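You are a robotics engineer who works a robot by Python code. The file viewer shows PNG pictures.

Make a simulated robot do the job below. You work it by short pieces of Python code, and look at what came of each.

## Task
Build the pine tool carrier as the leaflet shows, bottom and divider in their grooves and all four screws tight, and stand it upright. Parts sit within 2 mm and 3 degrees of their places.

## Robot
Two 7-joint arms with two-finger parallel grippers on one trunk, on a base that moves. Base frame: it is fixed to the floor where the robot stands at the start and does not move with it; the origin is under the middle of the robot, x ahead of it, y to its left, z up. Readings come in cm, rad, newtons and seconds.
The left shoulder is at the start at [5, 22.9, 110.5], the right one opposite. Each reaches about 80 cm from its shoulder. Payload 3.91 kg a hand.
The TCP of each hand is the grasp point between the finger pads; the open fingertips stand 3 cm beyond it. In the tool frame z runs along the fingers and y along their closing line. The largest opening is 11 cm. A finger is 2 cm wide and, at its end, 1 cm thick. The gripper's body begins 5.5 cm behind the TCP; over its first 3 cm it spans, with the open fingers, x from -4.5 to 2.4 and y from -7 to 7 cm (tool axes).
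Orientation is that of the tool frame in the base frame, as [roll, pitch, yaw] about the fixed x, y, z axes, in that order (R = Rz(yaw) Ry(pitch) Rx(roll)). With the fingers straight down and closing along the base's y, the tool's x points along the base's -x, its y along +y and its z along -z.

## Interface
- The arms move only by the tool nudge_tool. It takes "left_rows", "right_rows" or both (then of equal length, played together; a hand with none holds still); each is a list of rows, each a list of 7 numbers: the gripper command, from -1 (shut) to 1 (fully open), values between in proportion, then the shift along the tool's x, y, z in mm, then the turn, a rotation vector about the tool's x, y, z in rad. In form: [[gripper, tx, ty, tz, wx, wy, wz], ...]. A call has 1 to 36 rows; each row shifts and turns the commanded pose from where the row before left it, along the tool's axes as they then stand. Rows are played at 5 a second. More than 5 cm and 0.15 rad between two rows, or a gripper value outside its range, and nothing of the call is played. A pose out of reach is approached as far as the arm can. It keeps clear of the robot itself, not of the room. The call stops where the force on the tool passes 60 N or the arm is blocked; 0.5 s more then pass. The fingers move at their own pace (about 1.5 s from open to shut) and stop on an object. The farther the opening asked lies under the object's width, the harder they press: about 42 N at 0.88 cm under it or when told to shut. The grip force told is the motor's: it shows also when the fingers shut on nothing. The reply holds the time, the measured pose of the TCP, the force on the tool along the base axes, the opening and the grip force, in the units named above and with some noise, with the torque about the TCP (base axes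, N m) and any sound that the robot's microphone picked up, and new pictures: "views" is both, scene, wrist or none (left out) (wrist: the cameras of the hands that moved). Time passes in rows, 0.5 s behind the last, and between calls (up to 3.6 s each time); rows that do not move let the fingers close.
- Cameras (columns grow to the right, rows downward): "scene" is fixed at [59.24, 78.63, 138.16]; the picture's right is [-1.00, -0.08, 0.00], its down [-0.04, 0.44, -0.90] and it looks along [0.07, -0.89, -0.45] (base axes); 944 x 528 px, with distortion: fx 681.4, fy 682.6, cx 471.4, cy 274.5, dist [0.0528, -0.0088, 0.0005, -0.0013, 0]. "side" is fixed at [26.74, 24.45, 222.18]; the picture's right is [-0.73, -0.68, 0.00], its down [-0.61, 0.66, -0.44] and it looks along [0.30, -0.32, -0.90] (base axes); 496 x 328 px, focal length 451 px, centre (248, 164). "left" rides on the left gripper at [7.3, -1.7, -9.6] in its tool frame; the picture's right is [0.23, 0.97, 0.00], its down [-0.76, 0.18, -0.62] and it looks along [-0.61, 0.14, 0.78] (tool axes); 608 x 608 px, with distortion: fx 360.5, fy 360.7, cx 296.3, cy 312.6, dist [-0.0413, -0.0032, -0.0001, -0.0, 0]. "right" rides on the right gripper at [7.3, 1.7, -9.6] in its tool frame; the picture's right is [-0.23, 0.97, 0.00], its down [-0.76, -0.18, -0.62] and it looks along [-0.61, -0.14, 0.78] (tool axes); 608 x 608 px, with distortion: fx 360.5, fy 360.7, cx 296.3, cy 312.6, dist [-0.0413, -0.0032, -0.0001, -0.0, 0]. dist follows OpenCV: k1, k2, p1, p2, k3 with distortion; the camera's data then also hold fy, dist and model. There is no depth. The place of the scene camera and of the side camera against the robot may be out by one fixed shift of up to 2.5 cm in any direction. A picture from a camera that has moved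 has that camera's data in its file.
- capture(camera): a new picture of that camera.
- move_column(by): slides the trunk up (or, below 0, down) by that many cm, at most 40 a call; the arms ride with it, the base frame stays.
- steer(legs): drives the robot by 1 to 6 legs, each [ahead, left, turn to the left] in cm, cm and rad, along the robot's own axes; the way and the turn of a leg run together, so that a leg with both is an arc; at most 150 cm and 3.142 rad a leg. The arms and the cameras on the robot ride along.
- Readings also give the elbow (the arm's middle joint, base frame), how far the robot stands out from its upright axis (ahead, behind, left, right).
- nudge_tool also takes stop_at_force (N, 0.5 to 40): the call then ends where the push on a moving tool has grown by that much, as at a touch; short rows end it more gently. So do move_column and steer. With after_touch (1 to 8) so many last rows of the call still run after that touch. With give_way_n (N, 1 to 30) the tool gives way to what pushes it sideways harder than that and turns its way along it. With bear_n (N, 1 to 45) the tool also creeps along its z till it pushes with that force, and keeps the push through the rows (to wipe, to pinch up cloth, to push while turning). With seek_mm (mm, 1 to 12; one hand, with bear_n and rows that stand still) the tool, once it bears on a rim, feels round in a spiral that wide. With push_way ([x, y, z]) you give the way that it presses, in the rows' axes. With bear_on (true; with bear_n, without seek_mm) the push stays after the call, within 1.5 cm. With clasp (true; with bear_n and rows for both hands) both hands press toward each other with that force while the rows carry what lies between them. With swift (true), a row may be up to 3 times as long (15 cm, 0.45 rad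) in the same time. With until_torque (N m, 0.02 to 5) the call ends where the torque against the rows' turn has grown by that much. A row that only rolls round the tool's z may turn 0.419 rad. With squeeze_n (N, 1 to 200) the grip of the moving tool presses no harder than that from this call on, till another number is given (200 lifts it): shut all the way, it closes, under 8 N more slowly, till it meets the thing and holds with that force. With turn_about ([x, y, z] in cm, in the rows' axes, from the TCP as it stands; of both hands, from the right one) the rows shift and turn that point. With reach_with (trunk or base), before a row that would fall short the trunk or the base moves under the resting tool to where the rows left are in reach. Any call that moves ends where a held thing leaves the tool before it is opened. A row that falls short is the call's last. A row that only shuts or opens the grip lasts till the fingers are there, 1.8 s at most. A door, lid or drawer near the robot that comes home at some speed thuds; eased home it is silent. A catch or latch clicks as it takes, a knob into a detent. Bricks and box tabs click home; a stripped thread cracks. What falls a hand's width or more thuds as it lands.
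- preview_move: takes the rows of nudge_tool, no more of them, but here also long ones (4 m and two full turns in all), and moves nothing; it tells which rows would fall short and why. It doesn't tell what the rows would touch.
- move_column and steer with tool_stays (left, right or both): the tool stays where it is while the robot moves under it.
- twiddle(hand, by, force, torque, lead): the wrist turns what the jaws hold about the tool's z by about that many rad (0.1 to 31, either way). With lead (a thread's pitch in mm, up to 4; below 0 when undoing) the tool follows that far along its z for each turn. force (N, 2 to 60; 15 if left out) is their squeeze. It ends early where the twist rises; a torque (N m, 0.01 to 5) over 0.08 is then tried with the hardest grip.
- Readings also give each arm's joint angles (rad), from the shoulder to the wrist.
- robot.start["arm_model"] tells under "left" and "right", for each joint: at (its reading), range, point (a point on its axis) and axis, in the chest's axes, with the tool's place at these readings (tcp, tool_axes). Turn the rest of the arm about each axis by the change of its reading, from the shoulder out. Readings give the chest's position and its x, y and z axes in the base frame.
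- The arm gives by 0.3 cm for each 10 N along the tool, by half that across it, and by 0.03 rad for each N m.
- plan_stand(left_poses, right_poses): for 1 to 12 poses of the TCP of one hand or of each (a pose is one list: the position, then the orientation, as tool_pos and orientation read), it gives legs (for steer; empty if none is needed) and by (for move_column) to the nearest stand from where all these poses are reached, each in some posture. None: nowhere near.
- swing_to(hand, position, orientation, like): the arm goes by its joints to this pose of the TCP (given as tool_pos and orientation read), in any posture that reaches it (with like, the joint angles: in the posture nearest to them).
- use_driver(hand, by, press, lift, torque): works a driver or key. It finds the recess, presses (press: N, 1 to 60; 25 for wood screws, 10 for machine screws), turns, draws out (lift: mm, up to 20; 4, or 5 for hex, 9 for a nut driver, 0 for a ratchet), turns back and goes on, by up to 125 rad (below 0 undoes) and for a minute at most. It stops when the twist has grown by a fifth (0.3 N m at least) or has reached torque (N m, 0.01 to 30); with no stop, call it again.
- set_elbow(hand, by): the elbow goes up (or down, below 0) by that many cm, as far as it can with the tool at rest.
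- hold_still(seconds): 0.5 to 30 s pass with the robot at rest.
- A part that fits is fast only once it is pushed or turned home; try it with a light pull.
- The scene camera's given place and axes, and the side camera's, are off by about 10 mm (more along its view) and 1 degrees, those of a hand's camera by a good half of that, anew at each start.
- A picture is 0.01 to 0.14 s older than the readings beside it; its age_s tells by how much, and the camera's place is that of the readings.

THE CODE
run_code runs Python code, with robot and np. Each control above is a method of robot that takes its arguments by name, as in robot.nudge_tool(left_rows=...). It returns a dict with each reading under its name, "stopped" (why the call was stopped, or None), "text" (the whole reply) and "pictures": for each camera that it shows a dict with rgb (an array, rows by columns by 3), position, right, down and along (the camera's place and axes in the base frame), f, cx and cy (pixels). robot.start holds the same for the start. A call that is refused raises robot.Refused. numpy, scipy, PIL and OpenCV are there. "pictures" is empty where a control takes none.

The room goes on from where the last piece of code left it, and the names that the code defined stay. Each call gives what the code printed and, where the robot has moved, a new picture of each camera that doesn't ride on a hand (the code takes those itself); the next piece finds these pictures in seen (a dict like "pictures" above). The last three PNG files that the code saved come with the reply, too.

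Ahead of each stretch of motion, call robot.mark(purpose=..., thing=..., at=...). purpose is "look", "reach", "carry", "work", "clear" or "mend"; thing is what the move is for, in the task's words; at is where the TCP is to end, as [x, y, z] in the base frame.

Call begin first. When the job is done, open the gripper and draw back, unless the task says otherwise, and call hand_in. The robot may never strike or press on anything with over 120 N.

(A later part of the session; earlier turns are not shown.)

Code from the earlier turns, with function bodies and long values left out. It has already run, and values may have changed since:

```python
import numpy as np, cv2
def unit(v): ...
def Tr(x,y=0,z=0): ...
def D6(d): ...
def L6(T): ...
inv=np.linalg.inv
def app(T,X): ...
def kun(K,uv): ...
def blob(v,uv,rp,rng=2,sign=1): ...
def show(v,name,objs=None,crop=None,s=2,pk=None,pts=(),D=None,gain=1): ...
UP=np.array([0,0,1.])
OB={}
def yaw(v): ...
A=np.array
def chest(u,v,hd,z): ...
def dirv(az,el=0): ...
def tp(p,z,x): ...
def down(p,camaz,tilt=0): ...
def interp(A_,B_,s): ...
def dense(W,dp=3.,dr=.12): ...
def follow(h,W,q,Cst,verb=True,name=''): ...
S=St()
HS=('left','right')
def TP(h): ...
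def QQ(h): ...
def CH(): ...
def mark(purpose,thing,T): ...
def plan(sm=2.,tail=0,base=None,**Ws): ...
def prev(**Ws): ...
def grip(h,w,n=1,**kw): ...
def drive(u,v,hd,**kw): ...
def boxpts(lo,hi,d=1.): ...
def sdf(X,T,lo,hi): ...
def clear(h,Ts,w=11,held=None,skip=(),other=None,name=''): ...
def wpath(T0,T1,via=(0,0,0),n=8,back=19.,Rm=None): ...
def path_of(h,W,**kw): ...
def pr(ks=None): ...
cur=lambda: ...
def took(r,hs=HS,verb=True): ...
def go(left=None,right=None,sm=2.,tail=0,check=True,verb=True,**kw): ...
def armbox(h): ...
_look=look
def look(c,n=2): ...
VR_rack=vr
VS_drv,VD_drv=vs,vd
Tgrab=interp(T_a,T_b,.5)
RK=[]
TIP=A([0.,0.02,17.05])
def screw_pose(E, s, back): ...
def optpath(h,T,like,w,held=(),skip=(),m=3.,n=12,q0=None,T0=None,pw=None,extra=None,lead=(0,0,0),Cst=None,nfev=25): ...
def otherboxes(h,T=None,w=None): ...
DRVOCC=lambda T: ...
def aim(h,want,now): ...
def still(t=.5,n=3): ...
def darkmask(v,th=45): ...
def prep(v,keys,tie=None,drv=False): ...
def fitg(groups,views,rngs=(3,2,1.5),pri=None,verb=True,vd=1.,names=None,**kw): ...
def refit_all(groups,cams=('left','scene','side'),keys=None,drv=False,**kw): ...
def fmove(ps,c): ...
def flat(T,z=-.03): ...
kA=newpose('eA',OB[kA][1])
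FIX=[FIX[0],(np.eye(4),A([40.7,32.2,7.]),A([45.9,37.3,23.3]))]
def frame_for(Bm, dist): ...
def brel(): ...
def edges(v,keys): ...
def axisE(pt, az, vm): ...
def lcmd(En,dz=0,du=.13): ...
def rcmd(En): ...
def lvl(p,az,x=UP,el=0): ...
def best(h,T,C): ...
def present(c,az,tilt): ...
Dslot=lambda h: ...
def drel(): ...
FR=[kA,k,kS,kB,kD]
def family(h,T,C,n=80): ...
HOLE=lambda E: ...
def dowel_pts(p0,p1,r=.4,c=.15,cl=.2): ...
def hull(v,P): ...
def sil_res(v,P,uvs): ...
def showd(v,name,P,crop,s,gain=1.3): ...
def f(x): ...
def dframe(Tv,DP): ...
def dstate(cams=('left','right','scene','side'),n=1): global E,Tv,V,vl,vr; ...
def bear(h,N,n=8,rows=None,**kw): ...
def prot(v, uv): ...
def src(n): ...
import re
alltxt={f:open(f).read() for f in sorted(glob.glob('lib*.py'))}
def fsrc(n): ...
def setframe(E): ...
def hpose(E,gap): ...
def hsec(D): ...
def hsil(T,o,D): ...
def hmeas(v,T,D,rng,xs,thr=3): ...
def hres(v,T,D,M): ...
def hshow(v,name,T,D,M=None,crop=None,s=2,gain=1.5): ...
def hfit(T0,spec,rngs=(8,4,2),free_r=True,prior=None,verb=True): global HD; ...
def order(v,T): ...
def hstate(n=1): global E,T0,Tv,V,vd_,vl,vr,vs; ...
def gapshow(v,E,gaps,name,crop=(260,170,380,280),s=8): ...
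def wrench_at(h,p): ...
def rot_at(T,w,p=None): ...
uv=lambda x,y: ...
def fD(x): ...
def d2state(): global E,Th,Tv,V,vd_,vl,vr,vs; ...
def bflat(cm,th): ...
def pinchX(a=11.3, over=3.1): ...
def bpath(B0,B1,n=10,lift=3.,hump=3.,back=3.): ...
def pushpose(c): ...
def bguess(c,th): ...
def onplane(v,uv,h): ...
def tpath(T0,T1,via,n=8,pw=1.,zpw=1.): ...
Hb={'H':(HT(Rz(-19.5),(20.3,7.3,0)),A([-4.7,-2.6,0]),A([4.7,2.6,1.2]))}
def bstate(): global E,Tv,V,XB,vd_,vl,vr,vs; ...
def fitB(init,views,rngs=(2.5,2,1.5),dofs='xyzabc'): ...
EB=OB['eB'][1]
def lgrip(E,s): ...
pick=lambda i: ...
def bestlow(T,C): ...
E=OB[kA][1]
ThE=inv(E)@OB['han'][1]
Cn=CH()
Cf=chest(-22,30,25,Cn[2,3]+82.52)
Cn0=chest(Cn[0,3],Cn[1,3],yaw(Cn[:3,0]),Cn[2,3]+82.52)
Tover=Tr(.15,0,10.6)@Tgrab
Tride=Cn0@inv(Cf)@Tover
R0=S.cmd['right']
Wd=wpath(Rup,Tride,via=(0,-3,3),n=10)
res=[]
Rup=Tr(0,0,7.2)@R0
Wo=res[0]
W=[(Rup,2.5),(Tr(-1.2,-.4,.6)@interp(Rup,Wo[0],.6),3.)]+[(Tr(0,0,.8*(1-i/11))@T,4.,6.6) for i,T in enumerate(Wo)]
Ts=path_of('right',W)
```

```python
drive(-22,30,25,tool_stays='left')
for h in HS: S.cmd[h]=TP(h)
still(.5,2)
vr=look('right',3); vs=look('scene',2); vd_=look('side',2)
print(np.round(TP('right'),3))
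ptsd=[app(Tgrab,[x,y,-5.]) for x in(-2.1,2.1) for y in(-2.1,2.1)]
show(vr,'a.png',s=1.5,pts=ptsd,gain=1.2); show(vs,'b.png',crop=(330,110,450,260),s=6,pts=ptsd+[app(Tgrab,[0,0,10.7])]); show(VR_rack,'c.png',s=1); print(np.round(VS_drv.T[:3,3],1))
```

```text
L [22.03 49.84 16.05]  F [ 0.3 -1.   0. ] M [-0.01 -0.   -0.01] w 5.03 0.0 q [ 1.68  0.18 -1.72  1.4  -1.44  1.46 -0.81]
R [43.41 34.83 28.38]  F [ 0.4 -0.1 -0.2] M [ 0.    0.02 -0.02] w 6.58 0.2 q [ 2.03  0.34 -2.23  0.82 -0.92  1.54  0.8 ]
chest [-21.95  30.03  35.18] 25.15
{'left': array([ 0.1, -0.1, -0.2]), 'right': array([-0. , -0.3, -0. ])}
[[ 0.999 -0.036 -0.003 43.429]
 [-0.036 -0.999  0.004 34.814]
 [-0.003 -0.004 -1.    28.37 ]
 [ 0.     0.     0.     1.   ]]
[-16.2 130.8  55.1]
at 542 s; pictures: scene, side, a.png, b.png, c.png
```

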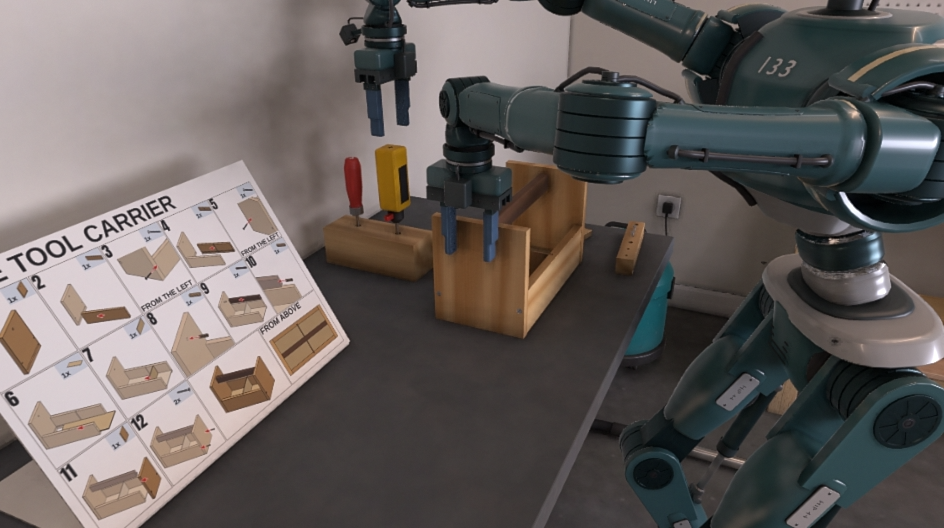

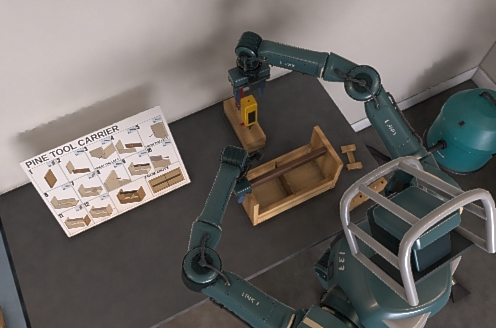

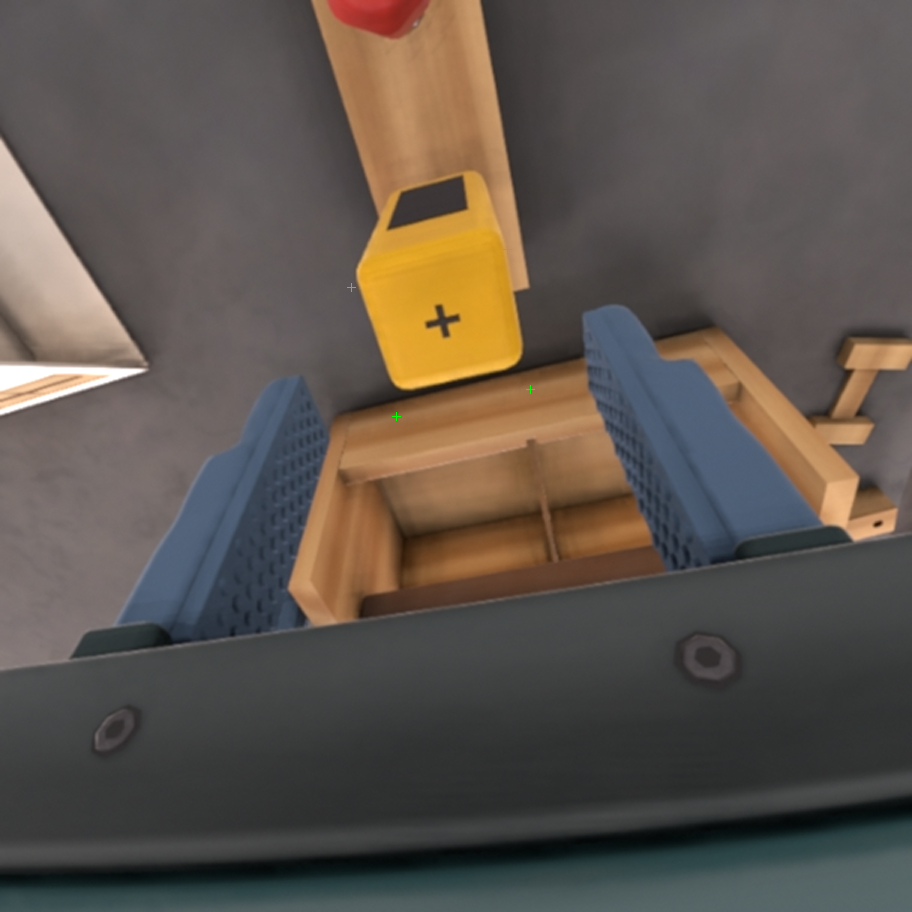

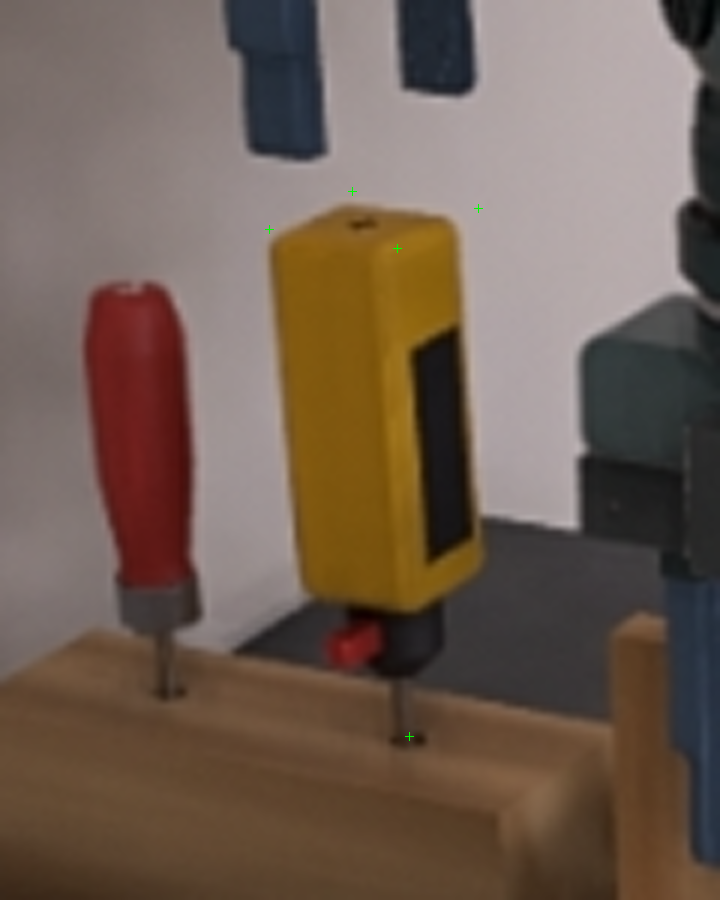

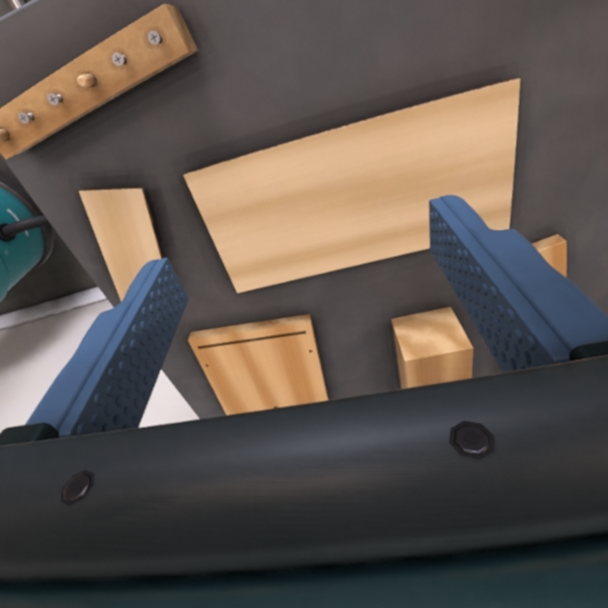

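```python
def ray(v,uv):
    d=v.T[:3,:3]@kun(v.K,A([uv],float))[0]; return v.T[:3,3],unit(d)
def tri(rs,w=None):
    M=np.zeros((3,3)); b=np.zeros(3)
    for i,(o,d) in enumerate(rs):
        P=(np.eye(3)-np.outer(d,d))*(w[i] if w else 1); M+=P; b+=P@o
    x=np.linalg.solve(M,b); return x,[round(float(np.linalg.norm(np.cross(x-o,d))),2) for o,d in rs]
V=[vr,vs,vd_]; OB['han']=('handle',OB[kA][1]@ThE)
for v in V: prep(v,['eB','han']+FR)
fitg([(FR+['han','eB'],'xyc')],V,rngs=(6,4,2,1.5),names=FR+['eB']); print(vr.d)
cu=blob(vr,A([443,321])/1.5,8,2); cs_=blob(vs,(A([362,222])+.5)/6-.5+[330,110],2,1); print(cu,cs_)
top,e=tri([ray(vr,cu),ray(vs,cs_)]); print('top',top,e)
# shaft in the scene picture, on the plane v = top's v
def onv(v,uv,vv): o,d=ray(v,uv); return o+d*(vv-o[1])/d[1]
for p in((399,690),(401,730),(408,739)): print(p,np.round(onv(vs,(A(p)+.5)/6-.5+[330,110],34.83),2))
show(vs,'b.png',crop=(380,200,415,245),s=20,gain=1.6,pts=[A([43.3,34.8,7.1])]); show(vr,'a.png',crop=(220,100,380,280),s=5,pts=[top])
```

```text
fit [('right', 178, 0.14), ('scene', 163, 0.24), ('side', 110, 0.13)]
eA10 [21.589 46.641 -0.03 ] -90.16 up [0. 0. 1.]
   sd xyc [0.018 0.031 0.001]
[ 0.014  0.102  0.016 -0.001  0.    -0.001]
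[294.886 213.632] [390.028 146.918]
top [43.779 34.723 22.591] [0.01, 0.01]
(399, 690) [43.51 34.83  8.59]
(401, 730) [43.53 34.83  7.3 ]
(408, 739) [43.31 34.83  7.05]
at 542 s; pictures: b.png, a.png
```

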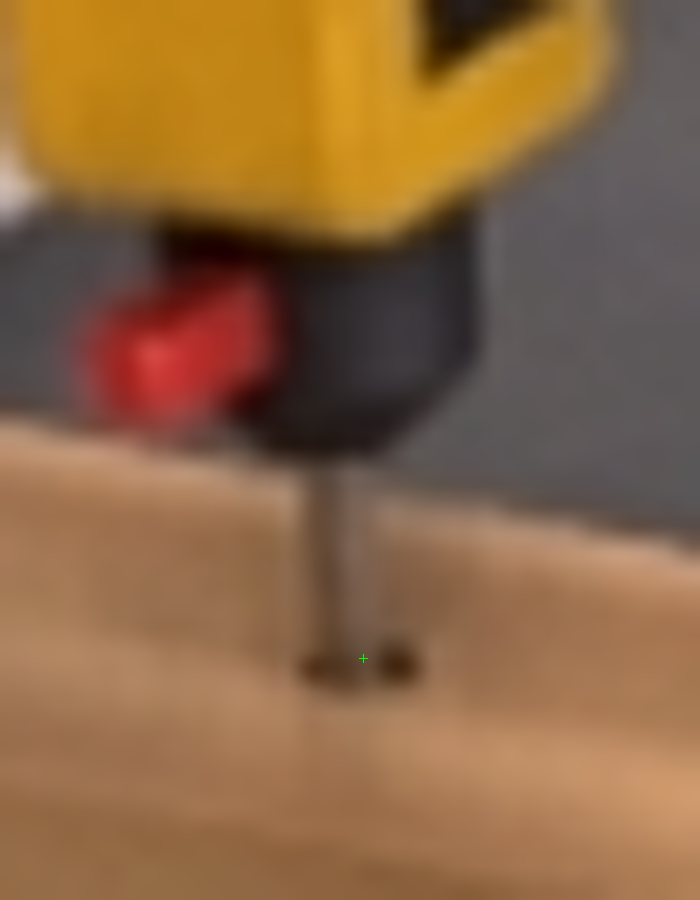

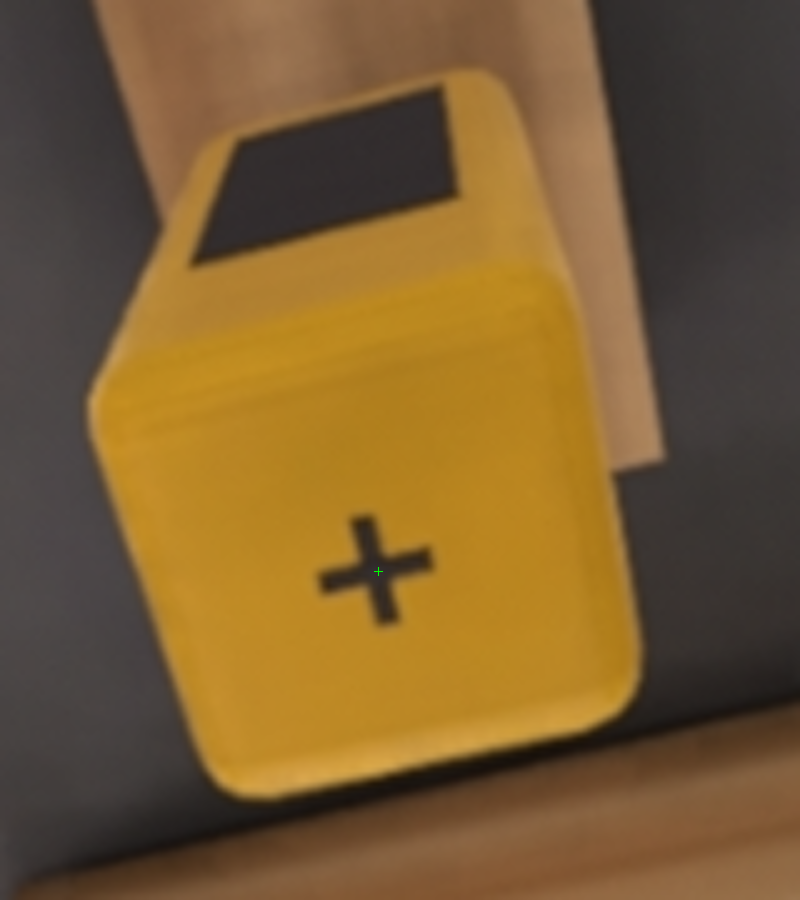

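```python
cr=lambda p:(A(p)+.5)/5-.5+[220,100]
azd=yaw(onplane(vr,cr((445,85)),18.)-onplane(vr,cr((237,140)),18.))+90; azd2=yaw(onplane(vr,cr((590,735)),22.3)-onplane(vr,cr((260,800)),22.3))+90; print(azd,azd2)
axd=unit(A([43.45,34.8,7.1])-top); Tg=tp(top+axd*(top[2]-17.84),axd,dirv(azd2)); print(Tg.round(3))
Tv=vr.tool@D6(vr.d); Ta=aim('right',Tg,Tv)
mark('reach','driver',Tg)
go(right=[(Ta@Tr(0,0,-6.5),2.5),(Ta,2.)],stop_at_force=None) if 0 else go(right=[(Ta@Tr(0,0,-6.5),2.5),(Ta,2.)])
still(.5,1); vr=look('right',2); vs=look('scene',2); print(np.round(L6(inv(Tg)@TP('right')@D6(V[0].d)),3))
show(vr,'a.png',s=1.2); show(vs,'b.png',crop=(330,110,450,260),s=6)
```

```text
-1.8746779770205393 -2.799759857798648
[[ 0.999 -0.049 -0.021 43.678]
 [-0.049 -0.999  0.005 34.747]
 [-0.021 -0.004 -1.    17.841]
 [ 0.     0.     0.     1.   ]]
preview 7 rows: every row is in reach
R [43.6  34.69 17.96] err [-0.05 -0.17  0.09] [ 0.001 -0.005 -0.   ] F [0.  0.4 0.3] M [ 0.01 -0.01  0.02] w 6.58 0.0 q [ 1.85  0.39 -2.18  0.9  -1.03  1.37  0.86]
{'left': array([ 0.3, -0.4, -0. ]), 'right': array([-0.1,  0.2,  0.1])}
[-0.057  0.146 -0.132  0.001  0.005  0.002]
at 544 s; pictures: scene, side, a.png, b.png
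```

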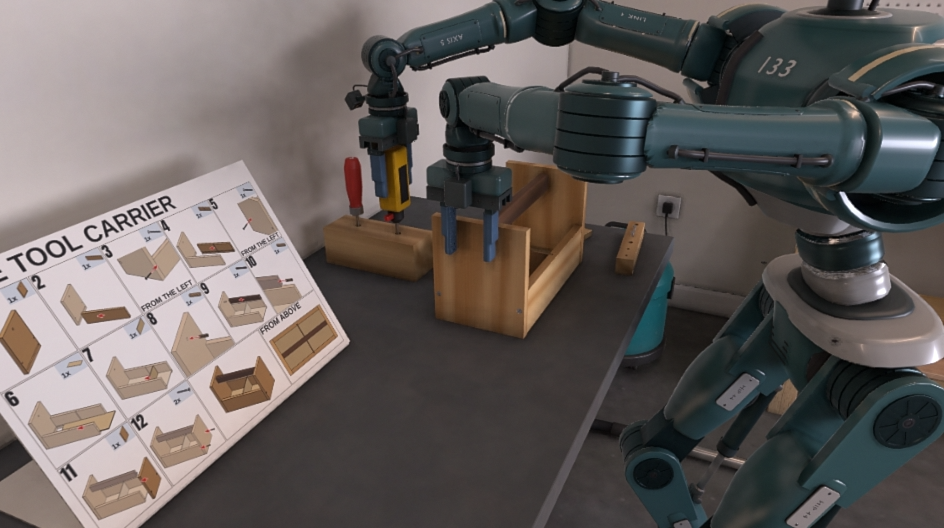

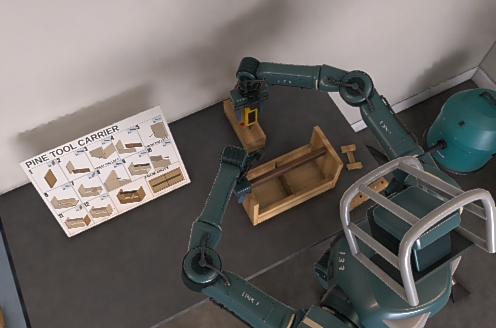

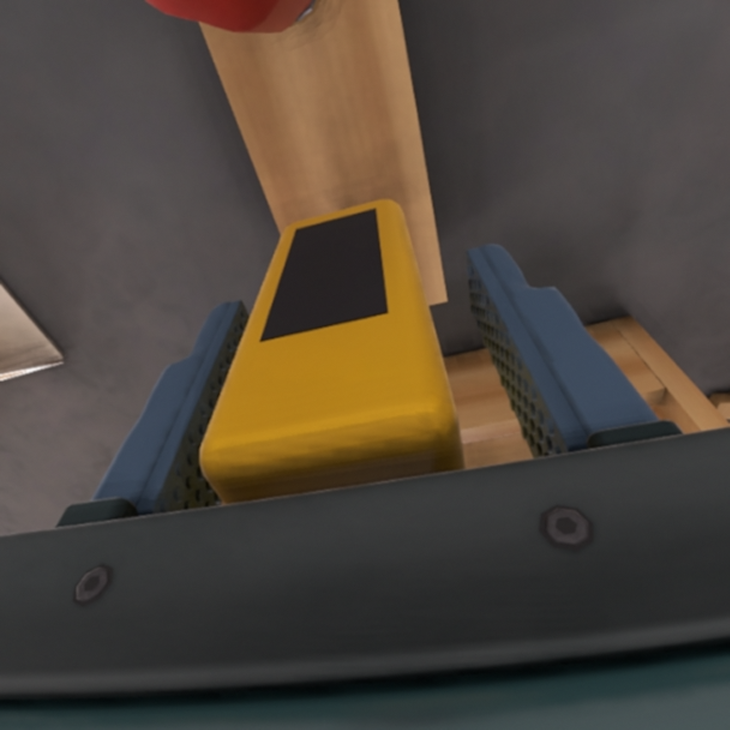

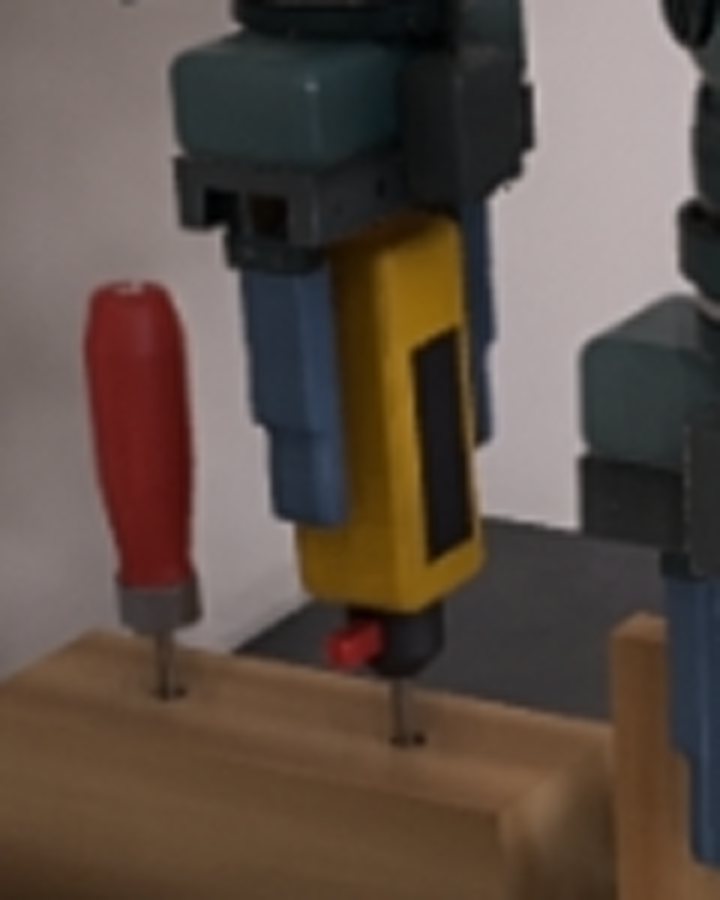

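```python
grip('right',0.,squeeze_n=200)
Tg_now=TP('right'); Tl=S.cmd['right']@Tr(0,0,-8.8)
mark('carry','driver',Tl)
go(right=[(Tl,2.)])
FIXD=FIX[1]; FIX=FIX[:1]
still(.5,2); vr=look('right',3); vs=look('scene',3); T=TP('right')
c=vr.proj(app(T,TIP))[0]; c2=vs.proj(app(T,TIP))[0]
show(vr,'a.png',crop=(int(c[0])-35,int(c[1])-25,int(c[0])+35,int(c[1])+55),s=11,pts=[app(T,TIP)],gain=1.4); show(vs,'b.png',crop=(int(c2[0])-20,int(c2[1])-60,int(c2[0])+20,int(c2[1])+15),s=12,pts=[app(T,TIP),app(T,[0,0,10])],gain=1.4); print(c,c2)
```

```text
STOP: None {'left_mean force': [0.3, 0.1, -0.06], 'right_mean force': [0.25, -0.12, -0.17]}
R [43.6  34.67 18.  ] err [-0.06 -0.19  0.13] [ 0.003 -0.008 -0.001] F [ 0.3  0.3 -1. ] M [ 0.09 -0.05  0.01] w 4.17 42.4 q [ 1.85  0.4  -2.18  0.91 -1.03  1.37  0.86]
preview 7 rows: every row is in reach
R [44.03 34.56 26.57] err [ 0.19 -0.24 -0.1 ] [ 0.001 -0.003 -0.002] F [ 0.5  0.2 -2.8] M [0.04 0.   0.02] w 4.17 41.8 q [ 1.96  0.36 -2.13  0.79 -1.    1.56  0.82]
{'left': array([0.1, 0. , 0.3]), 'right': array([-0.2, -0.5, -3.2])}
[296.984 151.826] [395.231 219.205]
at 548 s; pictures: scene, side, a.png, b.png
```

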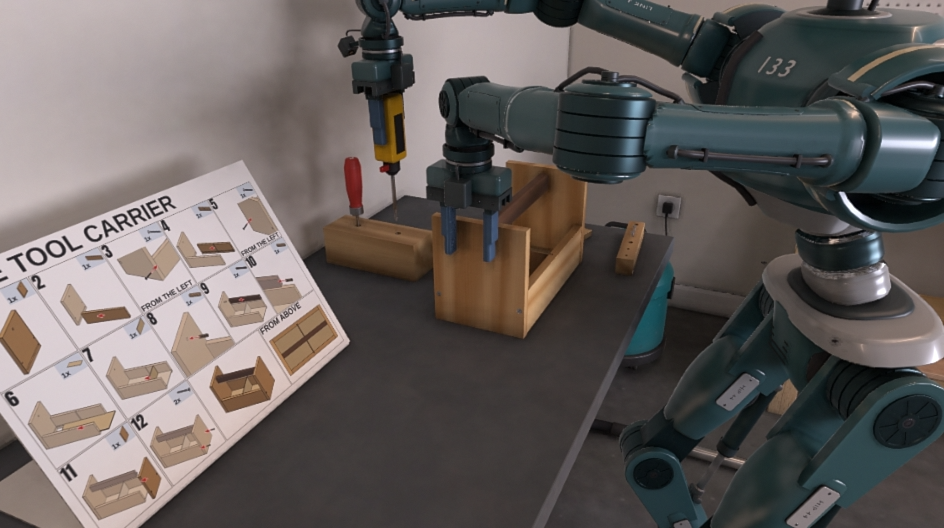

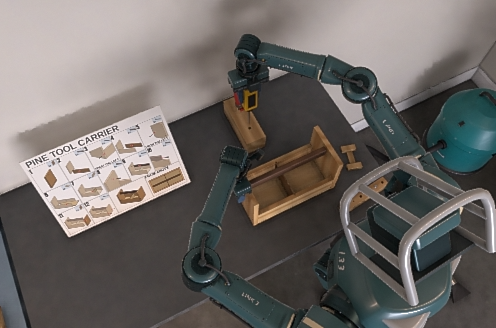

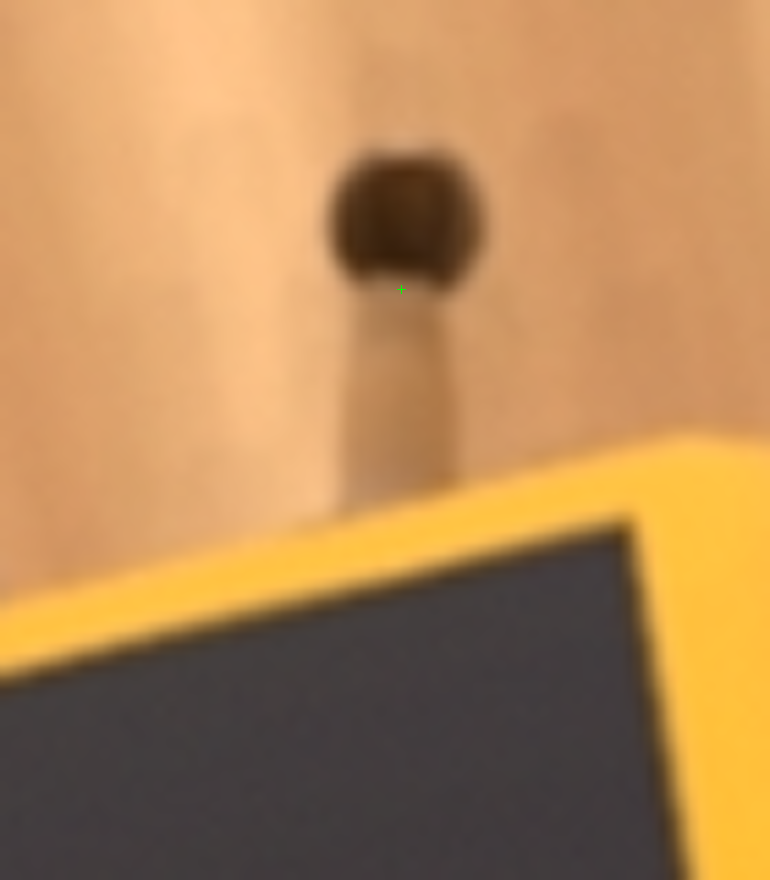

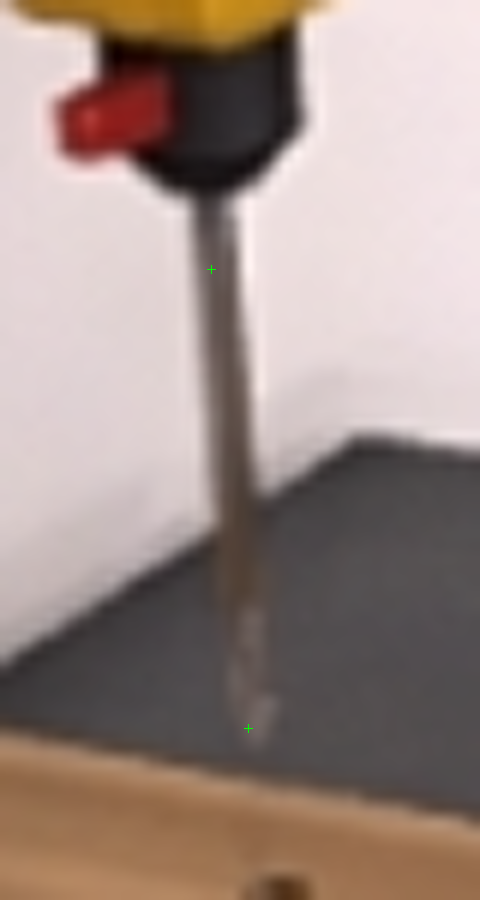

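```python
TIP=A([-.02,.02,17.22])
mark('carry','driver',A([38.9,-6.3,26.6]))
drive(-24,14,3,tool_stays='left')
for h in HS: S.cmd[h]=TP(h)
still(.5,2)
def carrier(cams=('left','right','scene','side'),dofs='xyc',rngs=(6,4,2,1.5),drv=True,verb=True):
    global V,E,EB
    V=[look(c,3) for c in cams]; OB['han']=('handle',OB[kA][1]@ThE)
    for v in V: prep(v,['eB','han']+FR,drv=drv)
    fitg([(FR+['han','eB'],dofs)],V,rngs=rngs,names=FR+['eB'],verb=verb); E=OB[kA][1]; EB=OB['eB'][1]; return V
carrier(('left','scene','side')); print(V[0].d)
show(V[0],'a.png',cur(),s=1.2)
```

```text
L [22.38 49.71 16.05]  F [0.4 0.  0.3] M [-0.01  0.02  0.01] w 5.03 0.0 q [ 1.72  1.05 -1.77  1.66 -1.51  1.49 -1.03]
R [38.4  -7.04 26.58]  F [-0.1 -0.5 -3.5] M [ 0.01 -0.04  0.01] w 4.17 41.4 q [ 1.96  0.36 -2.13  0.79 -1.    1.55  0.82]
chest [-24.01  14.2   35.24] 2.4
{'left': array([0.1, 0.2, 0.4]), 'right': array([-0.1, -0. , -2.9])}
fit [('left', 519, 0.11), ('scene', 170, 0.23), ('side', 111, 0.15)]
eA10 [21.616 46.612 -0.03 ] -90.35 up [0. 0. 1.]
   sd xyc [0.017 0.028 0.001]
[ 0.109  0.045  0.075  0.001  0.001 -0.   ]
at 553 s; pictures: scene, side, a.png
```

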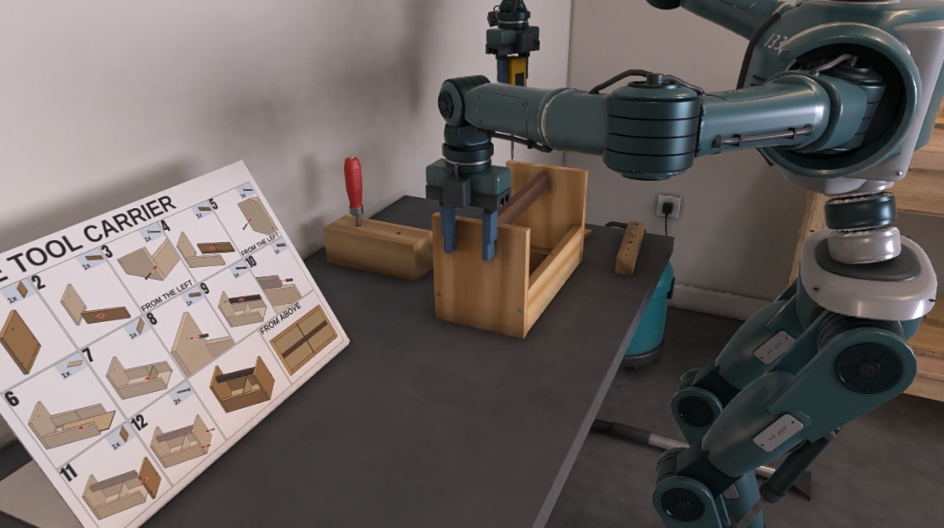

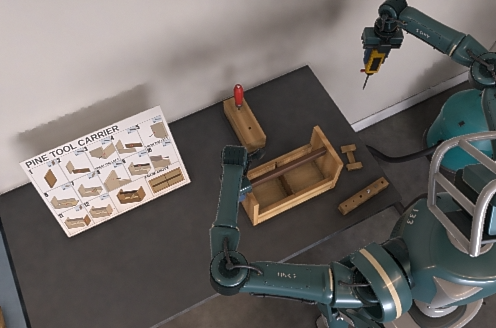

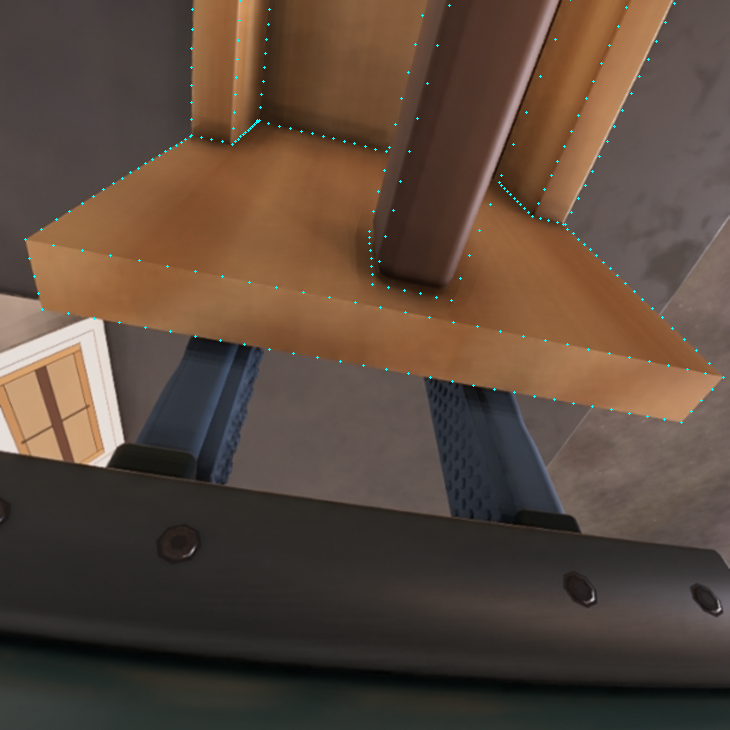

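```python
def lgrip(E,s): return down(app(E,[-.75,s*6.25,12.65]),yaw(E[:3,1]))
pick=lambda i,az,up=.6:down(RK[i]+UP*up,az)@Tr(-TIP)
L0=S.cmd['left']; Lg=Tr(-V[0].tool[:3,:3]@V[0].d[:3])@lgrip(E,-1)
La=Tr(0,.3,5.8)@L0; Lb2=Tr(0,0,9.6)@Lg
WL=[(La,3.)]+[(T,4.,4.2) for T in tpath(La,Lb2,(0,0,1.),n=6)]+[(Tr(0,0,6)@Lg,2.5),(Lg,2.)]
R0=S.cmd['right']; Pk=pick(3,115,.7); Pk1=Tr(0,0,2.5)@Pk
WR=tpath(R0,Pk1,(0,0,1.5),n=10)+[(Pk,1.2)]
pl=plan(left=WL,right=WR)
clear('left',pl['left'][0][2:],w=5); clear('right',pl['right'][0][:-2],w=4.2,held=(np.eye(4),A([-.4,-.4,6]),A([.4,.4,17.2])))
Q=follow('right',[R0]+WR[:-1]+[Pk],QQ('right'),CH()); Q=follow('left',[L0]+[w[0] for w in WL],QQ('left'),CH())
mark('reach','screw',Pk)
go(left=WL,right=WR)
still(.5,2); carrier(); vl,vr,vs,vd_=V; print(vl.d,vr.d); print('left in E',np.round(L6(inv(lgrip(E,-1))@vl.tool@D6(vl.d)),3))
T=vr.tool@D6(vr.d); c=vr.proj(RK[3])[0]
show(vr,'a.png',crop=(int(c[0])-50,int(c[1])-40,int(c[0])+50,int(c[1])+40),s=9,pts=[app(T,TIP),RK[3],RK[4]],gain=1.4); show(vl,'b.png',cur(),s=1.2)
c2=vs.proj(RK[3])[0]; show(vs,'c.png',crop=(int(c2[0])-20,int(c2[1])-40,int(c2[0])+20,int(c2[1])+20),s=14,pts=[app(T,TIP),RK[3]],gain=1.4)
```

```text
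clear left  [('body', 'eA', 0.7, 21), ('fing', 'eA', 0.7, 0), ('fing', 'sA', 2.2, 21), ('fing', 'han', 2.5, 0), ('body', 'han', 3.0, 21)]
clear right  [('held', 'rack', 1.2, 21), ('held', 'table', 5.9, 21)]
 right err 0.000 jump 0.09 marg [0.95 0.78 0.52 0.32 1.59 0.41 2.17] q [ 1.97  0.46 -1.74  2.19 -1.27  1.38 -0.29] elbow [  9. -19.  46.]
 left err 0.000 jump 0.10 marg [1.04 1.37 0.75 0.53 1.27 0.38 1.96] q [ 1.68  1.19 -1.82  1.97 -1.59  1.42  0.73] elbow [-8. 66. 36.]
preview 23 rows: every row is in reach
L [15.17 47.4  12.67] err [-0.25 -0.11 -0.03] [0.001 0.003 0.005] F [-0.6  0.5  0.1] M [ 0.01  0.01 -0.02] w 4.26 0.0 q [ 1.7   1.18 -1.84  1.97 -1.58  1.41  0.74]
R [ 6.46 10.08 21.92] err [-0.14 -0.18  0.02] [-0.    -0.002 -0.002] F [ 0.5  0.7 -2.6] M [-0.    0.01  0.05] w 4.17 41.9 q [ 2.04  0.45 -1.8   2.19 -1.24  1.32 -0.31]
{'left': array([ 0.2,  0.2, -0.1]), 'right': array([ 0.2,  0.2, -3.4])}
fit [('left', 333, 0.1), ('right', 112, 0.12), ('scene', 145, 0.23), ('side', 97, 0.14)]
eA10 [21.621 46.604 -0.03 ] -90.36 up [0. 0. 1.]
   sd xyc [0.017 0.027 0.001]
[0.031 0.05  0.079 0.    0.    0.001] [-0.041 -0.007 -0.005 -0.     0.001 -0.001]
left in E [-0.201  0.085  0.034  0.001 -0.003 -0.005]
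at 559 s; pictures: scene, side, a.png, b.png, c.png
```

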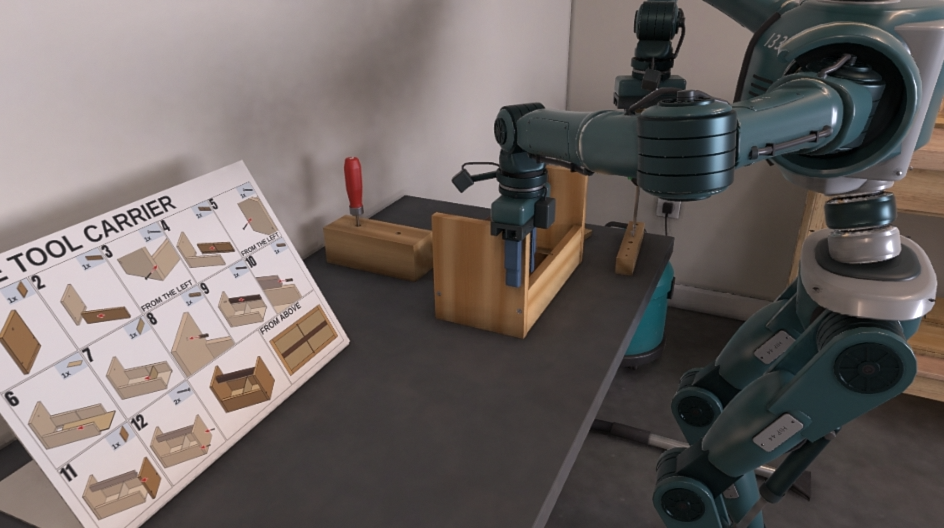

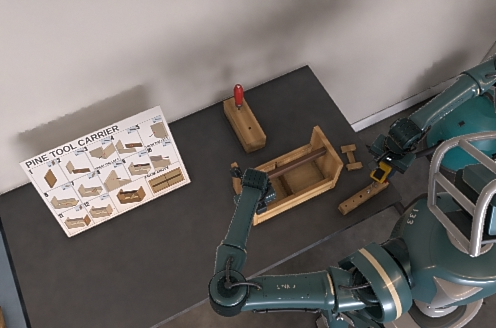

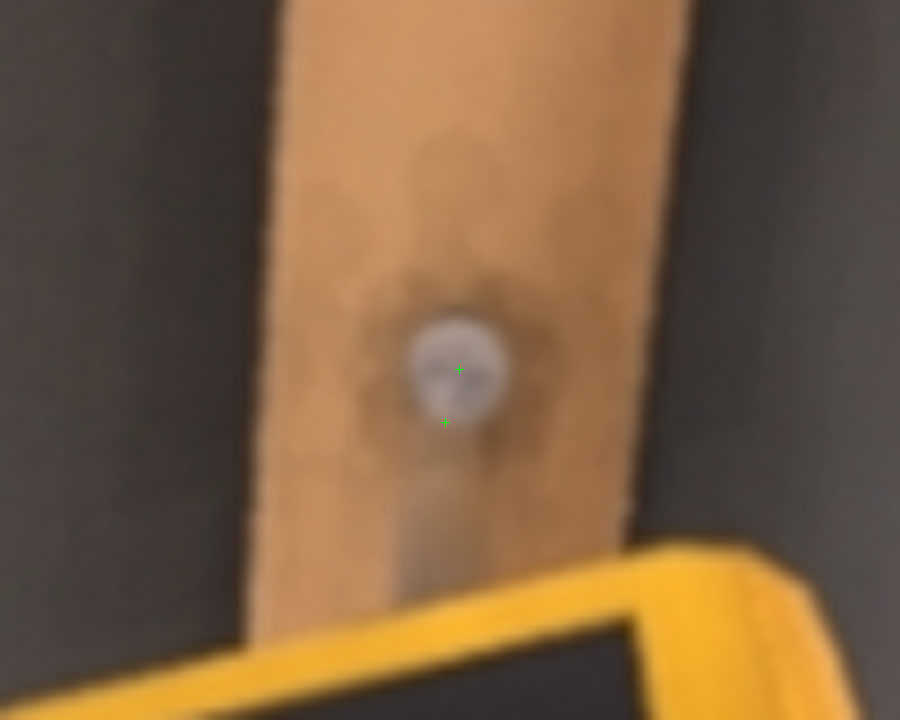

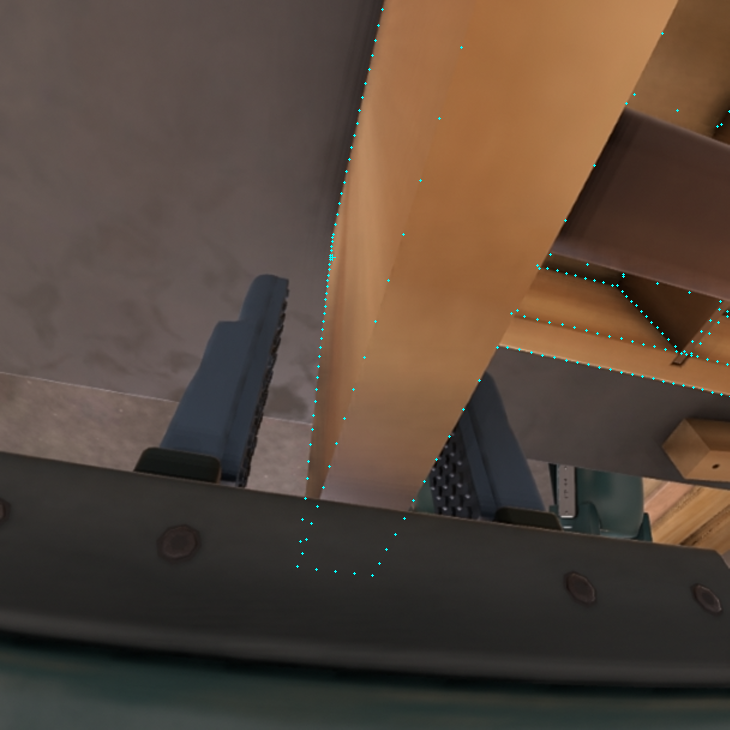

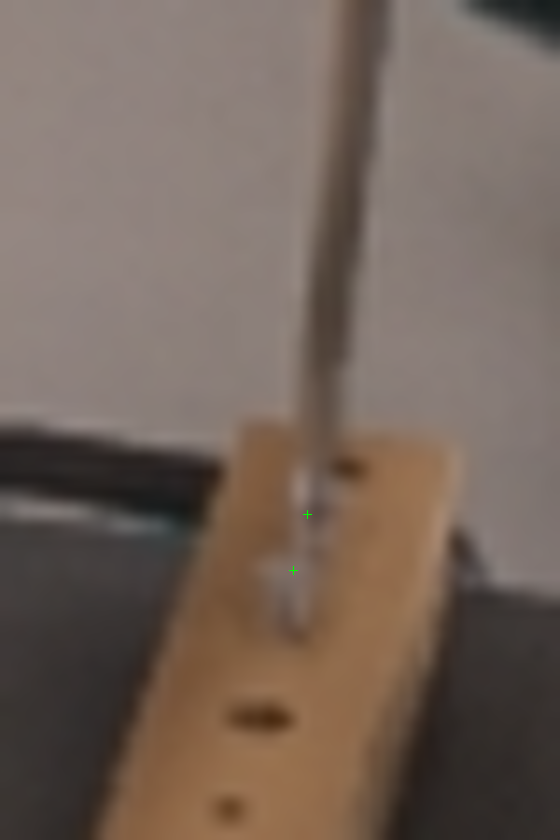

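```python
T=vr.tool@D6(vr.d); d=RK[3]+UP*.55-app(T,TIP); print(d)
go(right=[(Tr(d*A([1.1,1.1,1]))@S.cmd['right'],-3)],left=[(S.cmd['left'],-3,0.)],sm=1.,tail=2,squeeze_n=200)
print('tip off',np.round(app(TP('right')@D6(vr.d),TIP)-RK[3],2))
mark('work','screw',TP('right'))
r=robot.use_driver(hand='right',by=1.0,press=6,lift=20); S.cmd.pop('right'); took(r); S.cmd['right']=TP('right')
vr=look('right',2); vs=look('scene',2); T=TP('right'); print(np.round(app(T,TIP),2),yaw(T[:3,0]))
c=vr.proj(app(T,TIP))[0]; show(vr,'a.png',crop=(int(c[0])-50,int(c[1])-50,int(c[0])+50,int(c[1])+40),s=8,pts=[app(T,TIP),app(T,TIP+[0,0,3.3])],gain=1.4)
show(vs,'c.png',crop=(int(c2[0])-20,int(c2[1])-50,int(c2[0])+20,int(c2[1])+20),s=12,pts=[app(T,TIP),RK[3]],gain=1.4)
```

```text
[ 0.067  0.225 -0.19 ]
preview 4 rows: every row is in reach
STOP: None {'left_mean force': [0.32, 1.31, 0.23], 'right_mean force': [-0.2, 0.57, -2.99]}
L [15.15 47.4  12.67] err [-0.27 -0.11 -0.03] [0.001 0.003 0.005] F [ 0.1  1.4 -0.2] M [ 0.04  0.01 -0.03] w 1.48 42.0 q [ 1.7   1.19 -1.84  1.98 -1.59  1.41  0.74]
R [ 6.61 10.54 21.78] err [-0.06  0.03  0.07] [-0.    -0.002 -0.002] F [ 0.3 -0.4 -3.3] M [ 0.02 -0.02 -0.01] w 4.17 42.0 q [ 2.03  0.44 -1.81  2.18 -1.24  1.32 -0.31]
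tip off [0.05 0.25 0.58]
STOP: None {'left_mean force': [-0.49, 1.26, 0.29], 'right_mean force': [-0.11, -0.1, -3.34], 'turned': 0.0}
L [15.14 47.39 12.67] err [-0.28 -0.12 -0.03] [0.001 0.003 0.005] F [-0.4  1.6 -0.2] M [-0.04  0.05  0.01] w 1.48 42.1 q [ 1.7   1.18 -1.84  1.98 -1.59  1.41  0.74]
R [ 6.59 10.37 25.17]  F [-0.3 -0.3 -3.4] M [-0.01 -0.    0.01] w 4.17 42.1 q [ 2.06  0.46 -1.73  2.15 -1.15  1.39 -0.35]
[ 6.47 10.41  7.95] 114.89533197609892
at 589 s; pictures: scene, side, a.png, c.png
```

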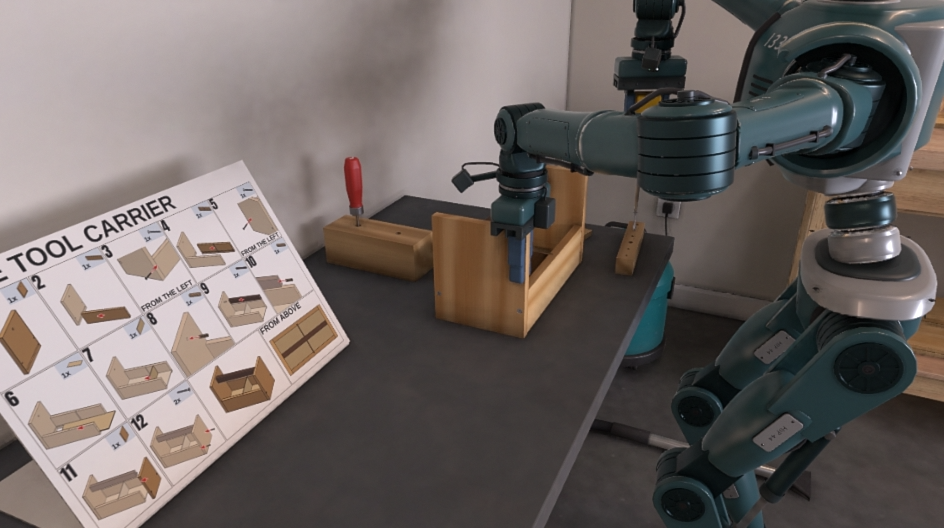

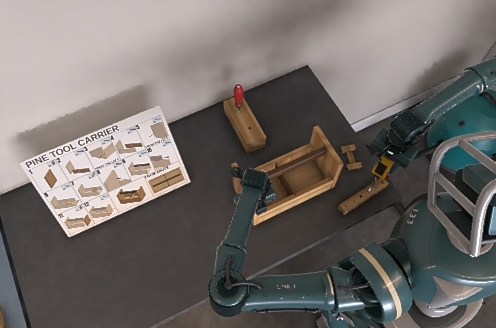

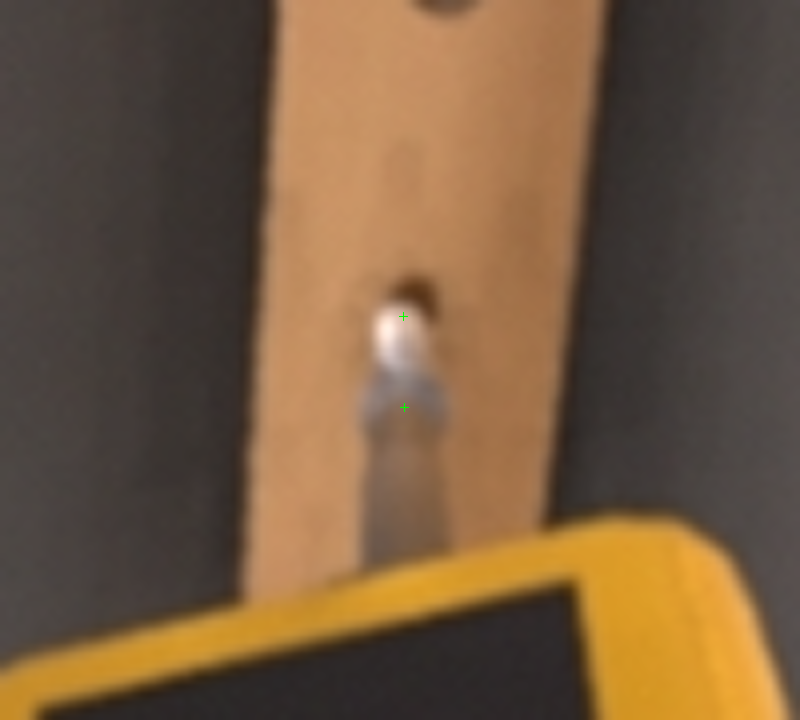

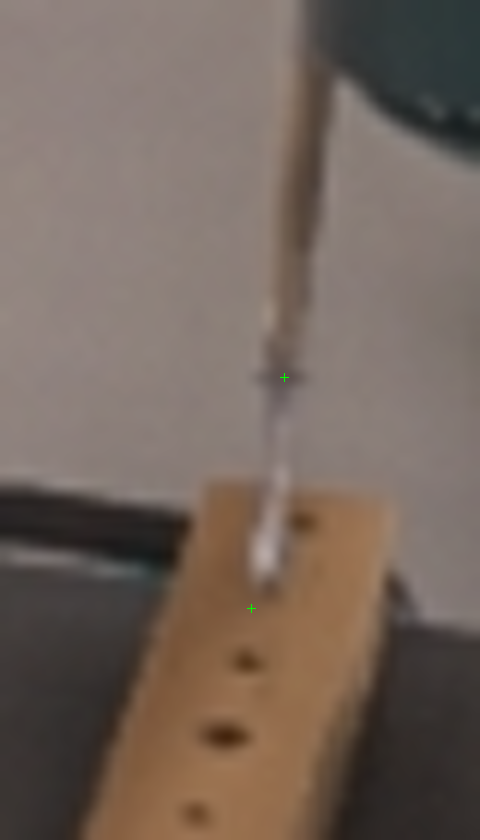

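```python
BIT=(np.eye(4),A([-.4,-.4,6.]),A([.4,.4,20.7])); BODY=(np.eye(4),A([-2.2,-2.2,-5.]),A([2.2,2.2,8.5]))
Hbx=Hb['H']
carrier(('left','scene','side'),verb=False); pr([kA,'eB'])
R0=S.cmd['right']; Rl=Tr(0,0,1.5)@R0
Sp=screw_pose(EB,1,3.3+.7); Sp0=Sp@Tr(0,0,-1.2)
Wo=optpath('right',Sp0,[.63,1.06,-1.3,1.47,-.13,1.17,-2.22],4.2,[BIT],m=3.5,T0=Rl,lead=(0,0,20),extra={**otherboxes('left'),'H':Hbx},nfev=60,pw=[1,1,1,1,1,1,1])
for T in Wo: print(np.round(T[:3,3],1),'point',np.round(app(T,[0,0,20.5]),1))
W=[(Rl,2.)]+[(T,3.5) for T in Wo]+[(Sp,1.)]
Ts=path_of('right',W); clear('right',Ts[2:-3],w=4.2,held=BIT); clear('right',Ts,w=4.2,held=BODY); print('H',min(sdf(app(T,boxpts(BIT[1],BIT[2])),*Hbx).min() for T in Ts))
Q=follow('right',[R0,Rl]+Wo+[Sp,Sp@Tr(0,0,5)],QQ('right'),CH()); prev(right=W+[Sp@Tr(0,0,5.2)])
```

```text
Traceback (most recent call last):
  File "code224", line 3, in <module>
    carrier(('left','scene','side'),verb=False); pr([kA,'eB'])
    ~~~~~~~^^^^^^^^^^^^^^^^^^^^^^^^^^^^^^^^^^^^
  File "code221", line 8, in carrier
    V=[look(c,3) for c in cams]; OB['han']=('handle',OB[kA][1]@ThE)
       ~~~~^^^^^
  File "code43", line 9, in look
    v=_look(c,n); v.extra+=[b for h in HS if h!=c for b in armbox(h)]; return v
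TypeError: tuple indices must be integers or slices, not str
at 589 s; pictures: none, as the robot has not moved
```

```python
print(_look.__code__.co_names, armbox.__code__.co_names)
for f_n,s_ in alltxt.items():
    for m in re.finditer(r'^.*\bBODY\b.*$',s_,re.M): print(f_n,m.group(0)[:300])
print(fsrc('look'))
```

```text
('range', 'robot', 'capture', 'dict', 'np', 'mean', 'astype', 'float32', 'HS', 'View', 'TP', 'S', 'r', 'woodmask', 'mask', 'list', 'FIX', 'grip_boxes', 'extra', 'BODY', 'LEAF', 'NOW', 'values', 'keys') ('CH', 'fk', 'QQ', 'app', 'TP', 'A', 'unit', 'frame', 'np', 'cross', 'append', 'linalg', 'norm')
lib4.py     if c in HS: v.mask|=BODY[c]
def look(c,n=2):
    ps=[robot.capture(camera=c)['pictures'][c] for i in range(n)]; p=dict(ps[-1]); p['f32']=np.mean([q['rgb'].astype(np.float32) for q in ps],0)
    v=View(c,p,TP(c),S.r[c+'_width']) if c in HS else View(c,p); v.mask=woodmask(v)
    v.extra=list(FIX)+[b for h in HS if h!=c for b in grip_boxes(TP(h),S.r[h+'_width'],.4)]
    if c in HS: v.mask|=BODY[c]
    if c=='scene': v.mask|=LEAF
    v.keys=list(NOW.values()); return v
at 589 s; pictures: none, as the robot has not moved
```

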